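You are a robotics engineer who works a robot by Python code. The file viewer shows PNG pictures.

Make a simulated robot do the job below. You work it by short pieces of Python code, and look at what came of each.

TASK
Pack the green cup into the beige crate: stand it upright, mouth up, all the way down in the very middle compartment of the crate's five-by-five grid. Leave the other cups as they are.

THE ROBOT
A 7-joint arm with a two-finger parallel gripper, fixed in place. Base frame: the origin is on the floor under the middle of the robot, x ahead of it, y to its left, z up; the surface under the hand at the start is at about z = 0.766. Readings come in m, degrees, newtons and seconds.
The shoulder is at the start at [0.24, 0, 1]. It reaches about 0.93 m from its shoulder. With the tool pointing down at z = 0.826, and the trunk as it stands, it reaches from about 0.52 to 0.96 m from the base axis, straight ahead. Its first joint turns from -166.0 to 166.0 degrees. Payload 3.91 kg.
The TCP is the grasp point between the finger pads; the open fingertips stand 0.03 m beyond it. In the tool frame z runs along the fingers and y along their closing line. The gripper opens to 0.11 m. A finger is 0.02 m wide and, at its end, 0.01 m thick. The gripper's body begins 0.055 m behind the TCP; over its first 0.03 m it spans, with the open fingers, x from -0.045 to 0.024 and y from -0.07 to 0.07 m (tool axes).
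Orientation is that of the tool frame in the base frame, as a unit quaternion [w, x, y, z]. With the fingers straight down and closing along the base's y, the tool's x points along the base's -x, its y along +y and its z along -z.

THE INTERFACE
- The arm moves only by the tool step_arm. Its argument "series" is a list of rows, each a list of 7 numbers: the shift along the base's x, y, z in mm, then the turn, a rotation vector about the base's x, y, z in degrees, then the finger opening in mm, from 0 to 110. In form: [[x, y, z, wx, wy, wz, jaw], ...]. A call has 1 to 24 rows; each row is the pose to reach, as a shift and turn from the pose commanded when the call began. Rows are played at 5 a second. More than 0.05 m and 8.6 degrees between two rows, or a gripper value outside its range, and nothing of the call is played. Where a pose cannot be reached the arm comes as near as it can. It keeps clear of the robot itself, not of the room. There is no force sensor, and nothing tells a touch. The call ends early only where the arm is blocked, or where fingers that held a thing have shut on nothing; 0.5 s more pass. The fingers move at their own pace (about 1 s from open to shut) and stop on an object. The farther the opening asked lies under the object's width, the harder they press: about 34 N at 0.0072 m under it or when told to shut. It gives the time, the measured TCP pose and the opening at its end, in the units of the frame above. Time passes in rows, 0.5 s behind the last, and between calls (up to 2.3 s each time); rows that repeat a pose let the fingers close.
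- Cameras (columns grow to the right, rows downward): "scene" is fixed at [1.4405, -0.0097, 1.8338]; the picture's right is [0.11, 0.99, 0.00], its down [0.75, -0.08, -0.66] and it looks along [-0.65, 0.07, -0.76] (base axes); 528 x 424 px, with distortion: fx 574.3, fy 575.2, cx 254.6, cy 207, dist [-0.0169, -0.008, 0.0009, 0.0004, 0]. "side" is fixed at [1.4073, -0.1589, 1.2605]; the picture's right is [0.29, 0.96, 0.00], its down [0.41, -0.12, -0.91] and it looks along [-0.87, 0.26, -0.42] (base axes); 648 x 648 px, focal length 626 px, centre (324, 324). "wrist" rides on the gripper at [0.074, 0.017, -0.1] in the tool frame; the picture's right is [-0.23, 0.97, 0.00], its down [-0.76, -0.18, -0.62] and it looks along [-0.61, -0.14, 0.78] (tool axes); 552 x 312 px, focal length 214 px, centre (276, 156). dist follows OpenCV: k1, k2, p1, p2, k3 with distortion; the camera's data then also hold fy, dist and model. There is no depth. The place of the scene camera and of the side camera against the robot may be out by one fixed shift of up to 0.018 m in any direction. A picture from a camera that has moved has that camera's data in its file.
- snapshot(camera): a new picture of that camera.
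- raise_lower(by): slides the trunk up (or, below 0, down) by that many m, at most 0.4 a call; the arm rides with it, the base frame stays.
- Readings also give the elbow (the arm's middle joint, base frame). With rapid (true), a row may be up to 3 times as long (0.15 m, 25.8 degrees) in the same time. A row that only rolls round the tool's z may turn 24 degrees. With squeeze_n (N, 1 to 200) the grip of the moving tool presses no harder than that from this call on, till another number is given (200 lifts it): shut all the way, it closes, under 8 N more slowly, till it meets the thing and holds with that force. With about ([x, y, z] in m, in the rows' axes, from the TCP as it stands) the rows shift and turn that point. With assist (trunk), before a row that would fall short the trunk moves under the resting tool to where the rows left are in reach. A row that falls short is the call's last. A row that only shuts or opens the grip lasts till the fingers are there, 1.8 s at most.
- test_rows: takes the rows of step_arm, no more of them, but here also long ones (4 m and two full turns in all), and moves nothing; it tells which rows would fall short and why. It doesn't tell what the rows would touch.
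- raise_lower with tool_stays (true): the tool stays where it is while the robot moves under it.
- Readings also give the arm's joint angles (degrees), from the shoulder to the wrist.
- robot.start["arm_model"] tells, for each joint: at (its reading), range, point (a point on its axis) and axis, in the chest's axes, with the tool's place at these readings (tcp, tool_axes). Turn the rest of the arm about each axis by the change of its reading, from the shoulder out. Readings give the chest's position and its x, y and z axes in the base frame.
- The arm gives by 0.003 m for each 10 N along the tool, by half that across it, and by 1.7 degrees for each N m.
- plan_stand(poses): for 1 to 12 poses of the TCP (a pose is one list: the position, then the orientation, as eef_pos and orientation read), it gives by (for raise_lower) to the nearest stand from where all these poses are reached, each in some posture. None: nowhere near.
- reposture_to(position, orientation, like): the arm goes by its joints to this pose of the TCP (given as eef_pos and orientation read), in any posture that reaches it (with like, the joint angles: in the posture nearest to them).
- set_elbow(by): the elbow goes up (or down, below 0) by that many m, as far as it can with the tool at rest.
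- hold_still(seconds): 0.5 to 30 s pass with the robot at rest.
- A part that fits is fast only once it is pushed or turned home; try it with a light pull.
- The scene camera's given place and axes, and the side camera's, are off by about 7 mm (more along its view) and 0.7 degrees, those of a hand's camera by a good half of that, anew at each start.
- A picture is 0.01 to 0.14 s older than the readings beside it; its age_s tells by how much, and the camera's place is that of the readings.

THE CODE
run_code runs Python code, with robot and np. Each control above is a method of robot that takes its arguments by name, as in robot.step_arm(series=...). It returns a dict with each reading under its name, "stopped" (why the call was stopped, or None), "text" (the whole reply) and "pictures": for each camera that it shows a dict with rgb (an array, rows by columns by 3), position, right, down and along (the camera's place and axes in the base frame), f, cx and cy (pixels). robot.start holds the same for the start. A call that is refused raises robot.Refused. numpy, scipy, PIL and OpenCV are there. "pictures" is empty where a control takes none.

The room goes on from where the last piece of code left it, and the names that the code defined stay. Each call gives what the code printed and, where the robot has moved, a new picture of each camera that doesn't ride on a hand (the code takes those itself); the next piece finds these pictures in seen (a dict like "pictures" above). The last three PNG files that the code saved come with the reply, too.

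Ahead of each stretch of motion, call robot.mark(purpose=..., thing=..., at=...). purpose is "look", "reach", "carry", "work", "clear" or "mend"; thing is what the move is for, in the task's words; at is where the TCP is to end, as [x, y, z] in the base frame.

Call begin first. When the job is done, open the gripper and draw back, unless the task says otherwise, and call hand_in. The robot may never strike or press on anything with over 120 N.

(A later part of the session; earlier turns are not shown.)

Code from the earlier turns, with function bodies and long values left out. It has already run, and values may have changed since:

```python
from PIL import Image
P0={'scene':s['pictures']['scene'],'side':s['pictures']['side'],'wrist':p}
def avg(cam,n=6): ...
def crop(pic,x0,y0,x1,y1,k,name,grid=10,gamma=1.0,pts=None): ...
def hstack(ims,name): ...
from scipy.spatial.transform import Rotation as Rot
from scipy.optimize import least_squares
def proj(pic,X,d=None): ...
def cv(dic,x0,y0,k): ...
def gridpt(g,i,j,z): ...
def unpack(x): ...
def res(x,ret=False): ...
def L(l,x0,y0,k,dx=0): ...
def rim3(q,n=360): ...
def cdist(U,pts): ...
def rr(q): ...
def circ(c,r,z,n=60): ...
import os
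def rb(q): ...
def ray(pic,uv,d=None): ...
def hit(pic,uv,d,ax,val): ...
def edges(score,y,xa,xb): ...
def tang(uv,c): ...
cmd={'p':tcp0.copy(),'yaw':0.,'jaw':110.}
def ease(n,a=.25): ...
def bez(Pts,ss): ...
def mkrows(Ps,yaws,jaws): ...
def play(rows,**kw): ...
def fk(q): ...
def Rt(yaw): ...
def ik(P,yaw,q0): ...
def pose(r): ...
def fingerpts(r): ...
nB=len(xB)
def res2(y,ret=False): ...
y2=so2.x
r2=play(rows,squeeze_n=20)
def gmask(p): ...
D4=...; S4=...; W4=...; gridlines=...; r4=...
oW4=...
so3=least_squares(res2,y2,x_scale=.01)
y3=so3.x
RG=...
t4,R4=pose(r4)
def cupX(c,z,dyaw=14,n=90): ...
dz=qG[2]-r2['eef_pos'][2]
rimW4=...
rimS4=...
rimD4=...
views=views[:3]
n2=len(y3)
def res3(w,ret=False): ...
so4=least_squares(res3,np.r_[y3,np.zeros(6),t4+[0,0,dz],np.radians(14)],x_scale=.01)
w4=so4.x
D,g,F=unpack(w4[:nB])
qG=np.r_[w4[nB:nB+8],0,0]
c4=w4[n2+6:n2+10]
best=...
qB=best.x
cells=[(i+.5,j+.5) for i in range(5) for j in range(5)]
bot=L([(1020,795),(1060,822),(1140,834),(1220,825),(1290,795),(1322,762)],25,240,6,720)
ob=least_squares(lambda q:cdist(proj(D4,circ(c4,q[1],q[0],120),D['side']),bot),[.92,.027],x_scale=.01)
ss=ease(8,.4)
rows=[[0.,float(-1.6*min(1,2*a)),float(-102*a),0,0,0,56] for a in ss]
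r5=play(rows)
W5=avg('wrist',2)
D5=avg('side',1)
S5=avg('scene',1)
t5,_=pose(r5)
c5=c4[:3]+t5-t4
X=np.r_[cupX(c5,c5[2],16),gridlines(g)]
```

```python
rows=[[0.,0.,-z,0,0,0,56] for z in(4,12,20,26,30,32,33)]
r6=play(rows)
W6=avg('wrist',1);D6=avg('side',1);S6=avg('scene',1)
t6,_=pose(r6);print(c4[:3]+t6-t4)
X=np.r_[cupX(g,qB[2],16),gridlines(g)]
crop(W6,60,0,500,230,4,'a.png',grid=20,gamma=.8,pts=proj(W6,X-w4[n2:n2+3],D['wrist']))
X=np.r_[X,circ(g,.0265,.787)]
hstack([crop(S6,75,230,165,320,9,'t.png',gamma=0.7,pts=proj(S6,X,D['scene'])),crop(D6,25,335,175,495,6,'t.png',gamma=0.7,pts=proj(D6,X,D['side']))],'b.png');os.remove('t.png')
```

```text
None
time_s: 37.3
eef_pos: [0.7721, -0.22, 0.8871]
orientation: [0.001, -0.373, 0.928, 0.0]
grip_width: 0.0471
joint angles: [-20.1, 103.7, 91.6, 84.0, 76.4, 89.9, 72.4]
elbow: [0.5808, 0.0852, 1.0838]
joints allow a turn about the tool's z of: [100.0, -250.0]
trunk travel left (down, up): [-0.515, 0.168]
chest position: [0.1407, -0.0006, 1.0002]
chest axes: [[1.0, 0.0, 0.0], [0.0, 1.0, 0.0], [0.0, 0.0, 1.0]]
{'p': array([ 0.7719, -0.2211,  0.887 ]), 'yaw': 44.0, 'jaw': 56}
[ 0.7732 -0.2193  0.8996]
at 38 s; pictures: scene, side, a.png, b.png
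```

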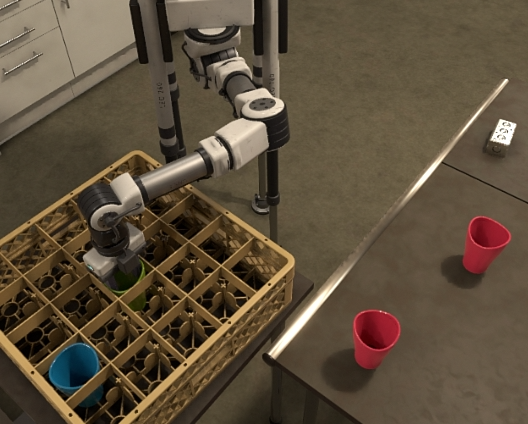

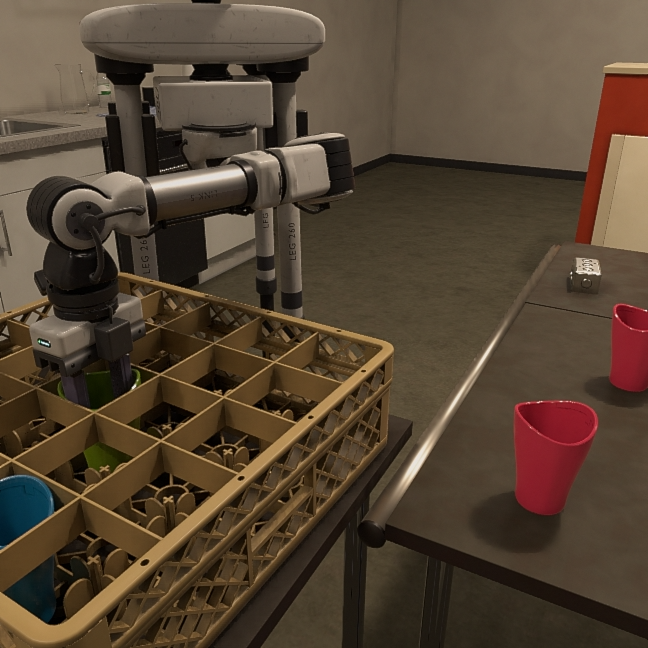

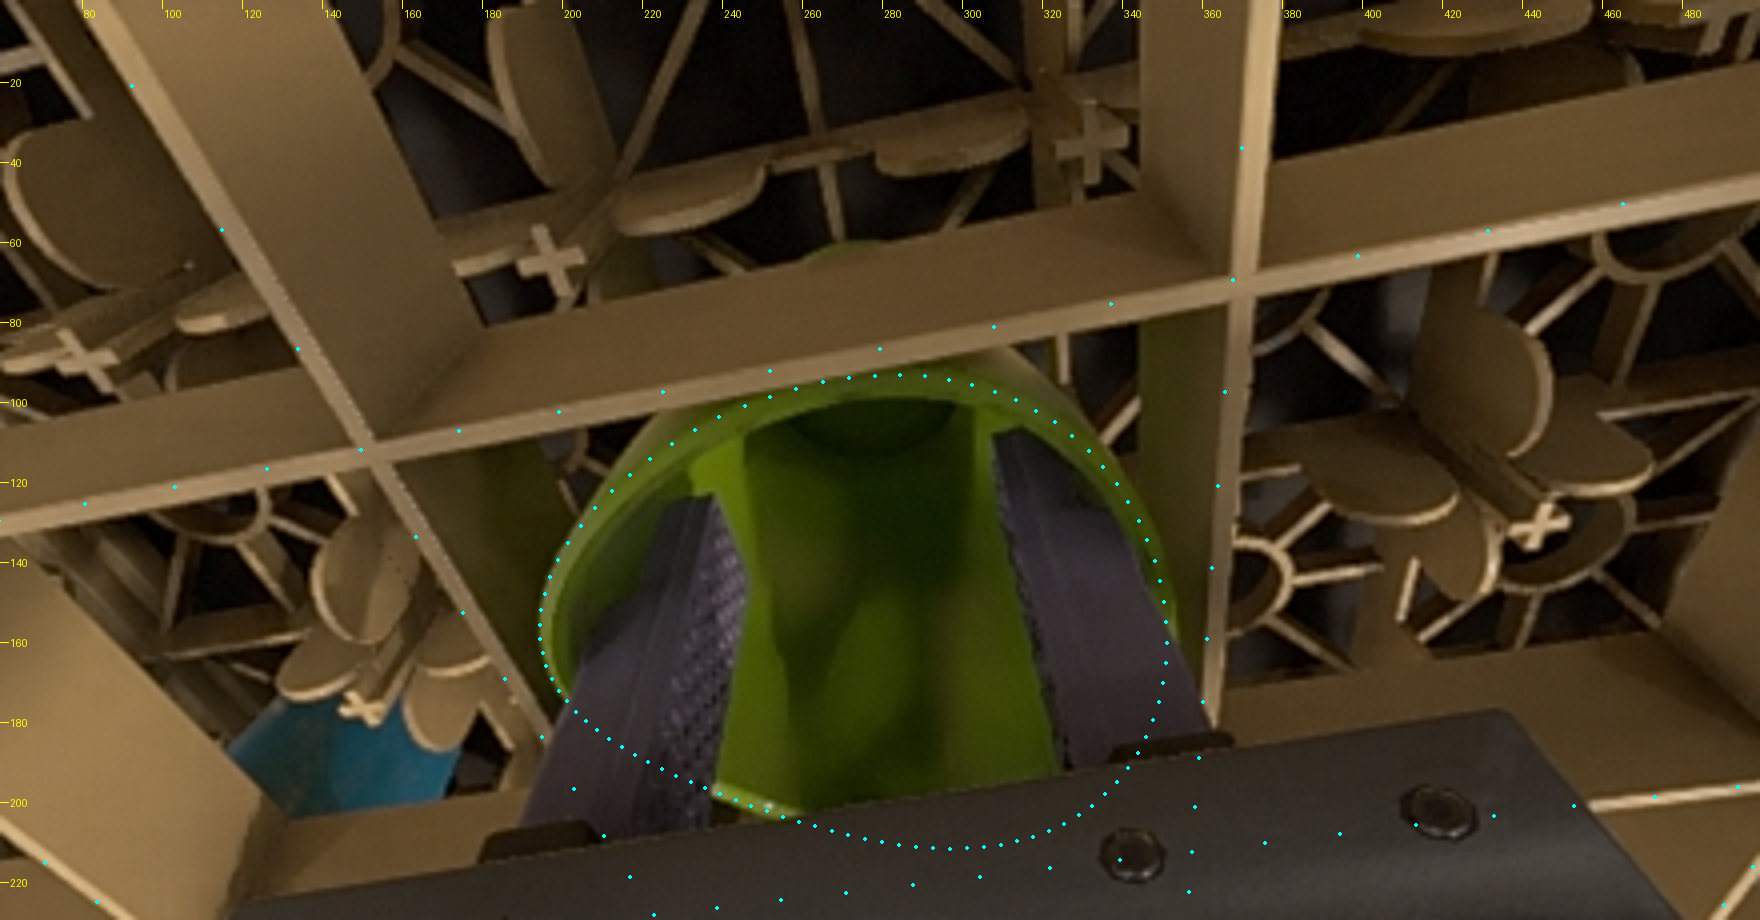

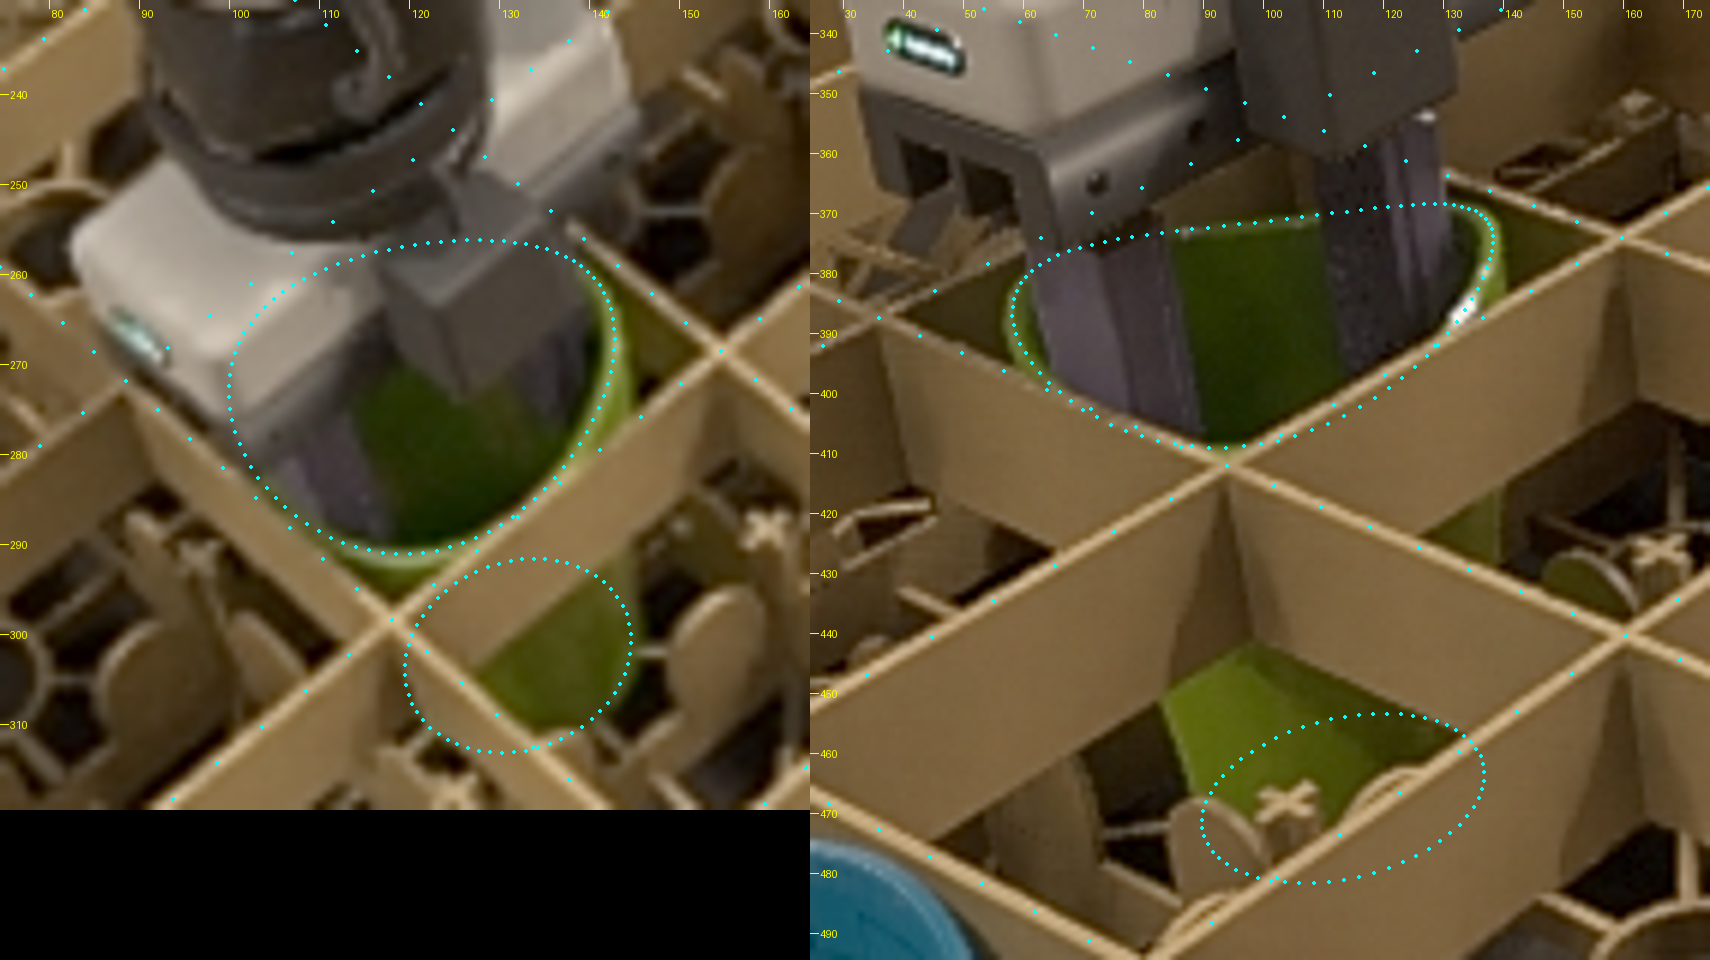

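```python
robot.mark(purpose='clear',thing='green cup',at=[float(cmd['p'][0]),float(cmd['p'][1]),float(cmd['p'][2]+.18)])
rows=[[0,0,0,0,0,0,32]]+[[0,0,z,0,0,0,j] for z,j in((5,32),(20,32),(45,32),(75,32),(105,50),(135,75),(160,100),(175,110),(180,110))]
r7=play(rows)
W7=avg('wrist',2);D7=avg('side',3);S7=avg('scene',3)
X=np.r_[cupX(g,qB[2],16),gridlines(g)]
crop(W7,100,0,460,230,4,'a.png',grid=20,gamma=.8,pts=proj(W7,X-w4[n2:n2+3],D['wrist']))
X=np.r_[X,circ(g,.0265,.787)]
hstack([crop(S7,75,230,165,320,9,'t.png',gamma=0.7,pts=proj(S7,X,D['scene'])),crop(D7,25,335,175,495,6,'t.png',gamma=0.7,pts=proj(D7,X,D['side']))],'b.png');os.remove('t.png')
hstack([Image.fromarray(np.clip(4*np.abs(a['rgb'].astype(int)-b['rgb']),0,255).astype(np.uint8)) for a,b in((S7,P0['scene']),(D7,P0['side']))],'c.png')
```

```text
None
time_s: 41.7
eef_pos: [0.7714, -0.2209, 1.0669]
orientation: [0.0, -0.374, 0.928, -0.001]
grip_width: 0.1101
joint angles: [-15.5, 116.0, 82.7, 68.2, 67.7, 105.5, 78.5]
elbow: [0.5605, 0.0492, 1.1589]
joints allow a turn about the tool's z of: [90.0, -250.0]
trunk travel left (down, up): [-0.515, 0.168]
chest position: [0.1406, -0.0006, 1.0002]
chest axes: [[1.0, 0.0, 0.0001], [0.0, 1.0, 0.0], [-0.0001, 0.0, 1.0]]
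{'p': array([ 0.7719, -0.2211,  1.067 ]), 'yaw': 44.0, 'jaw': 110}
at 42 s; pictures: scene, side, a.png, b.png, c.png
```

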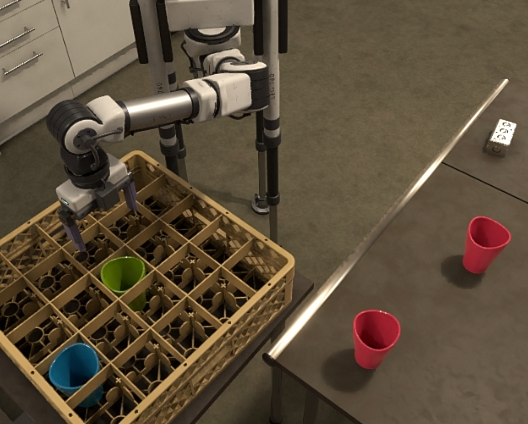

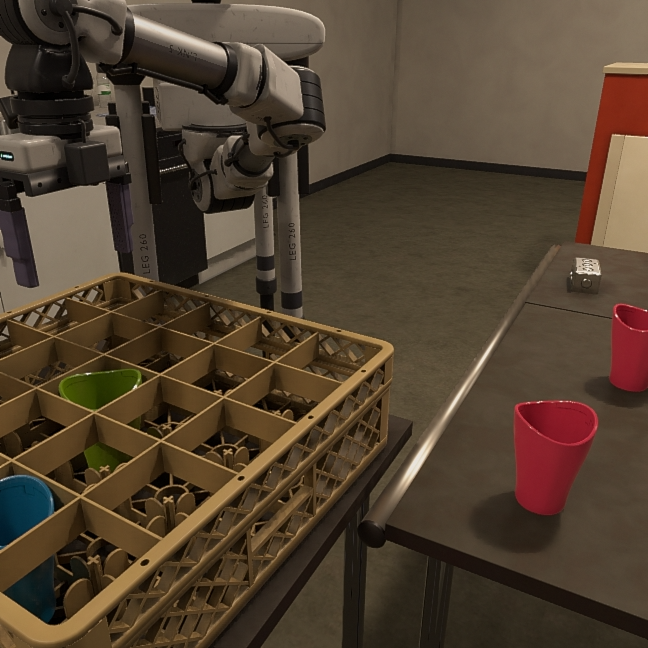

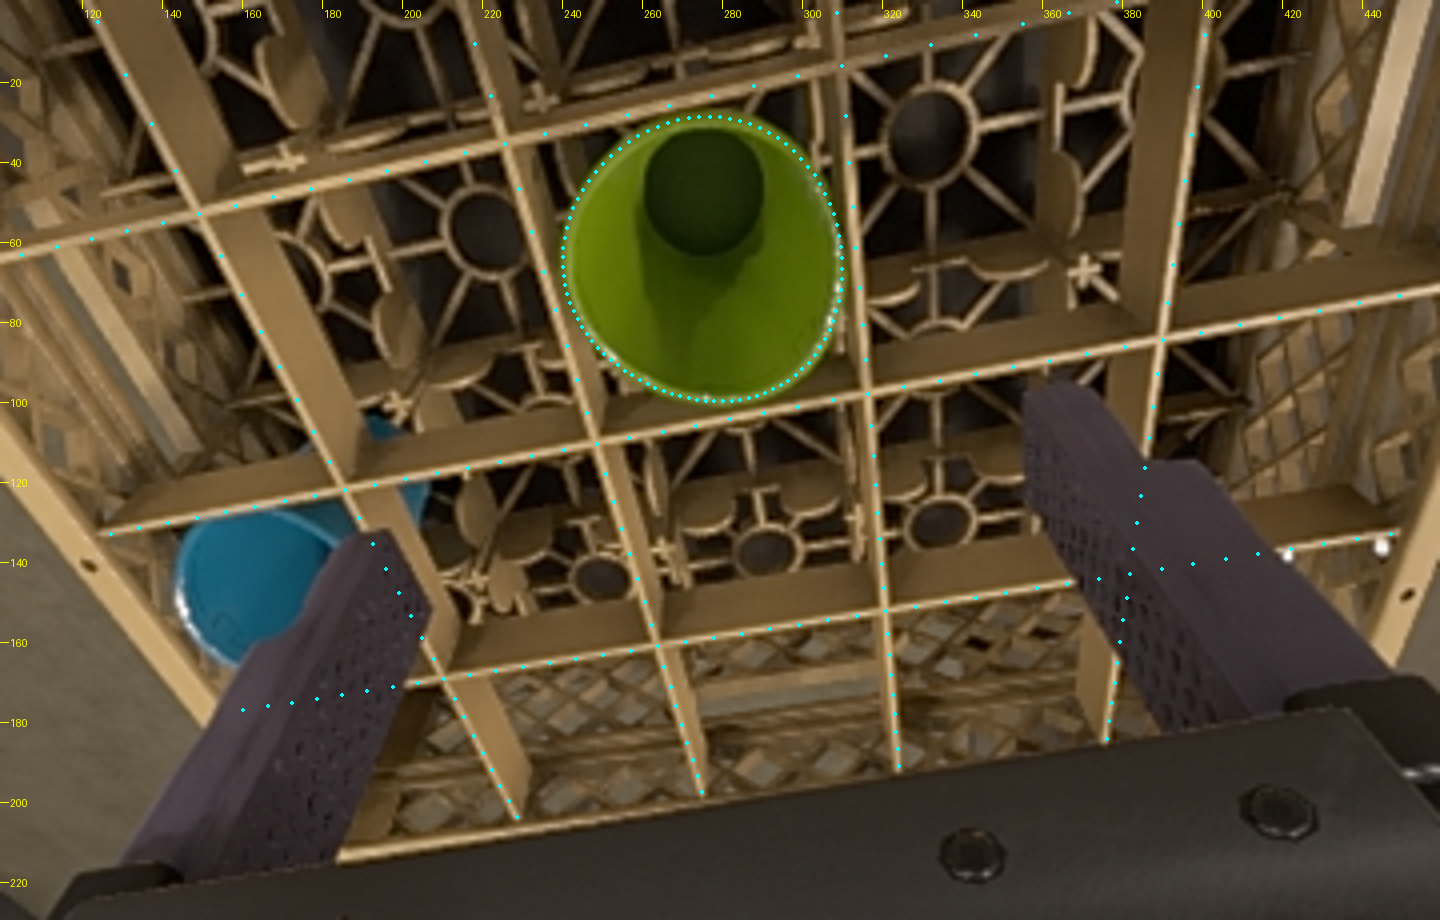

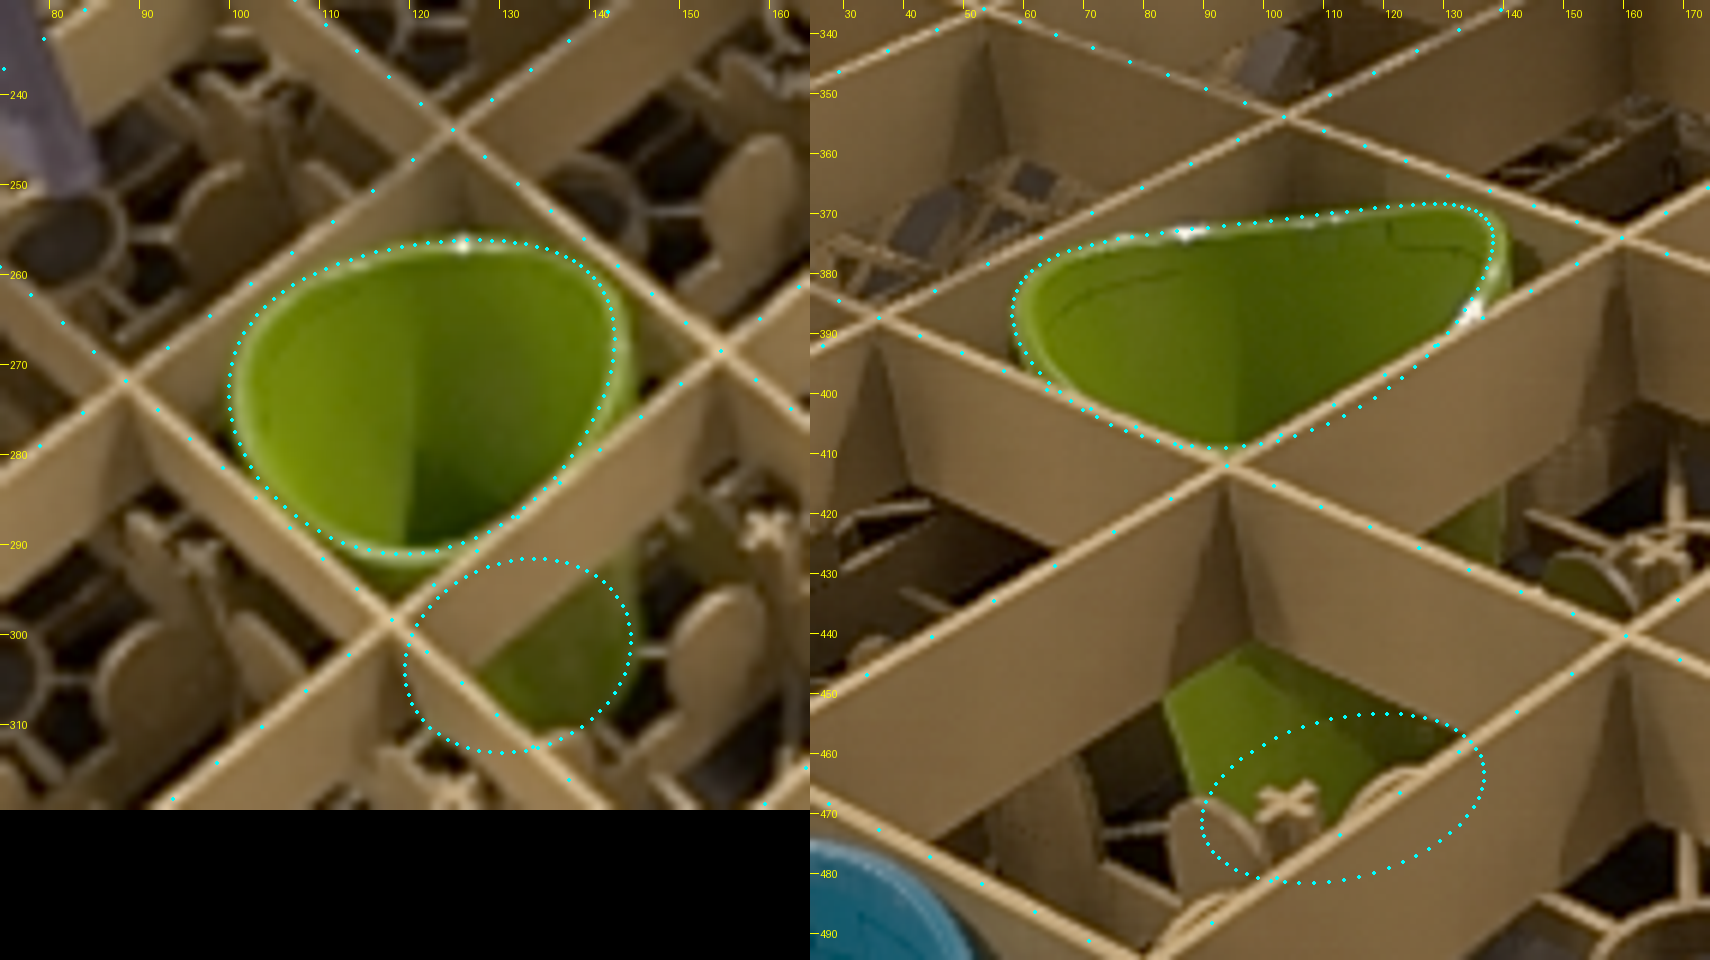

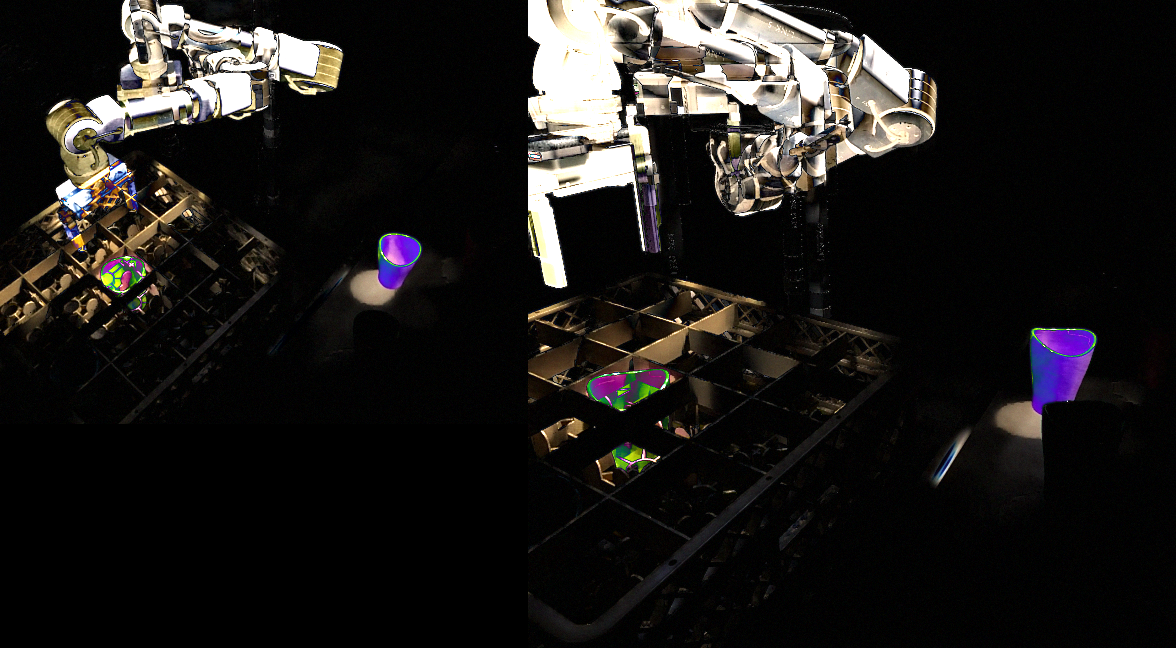

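Request:
hand_in()

```text
Handed in.
```

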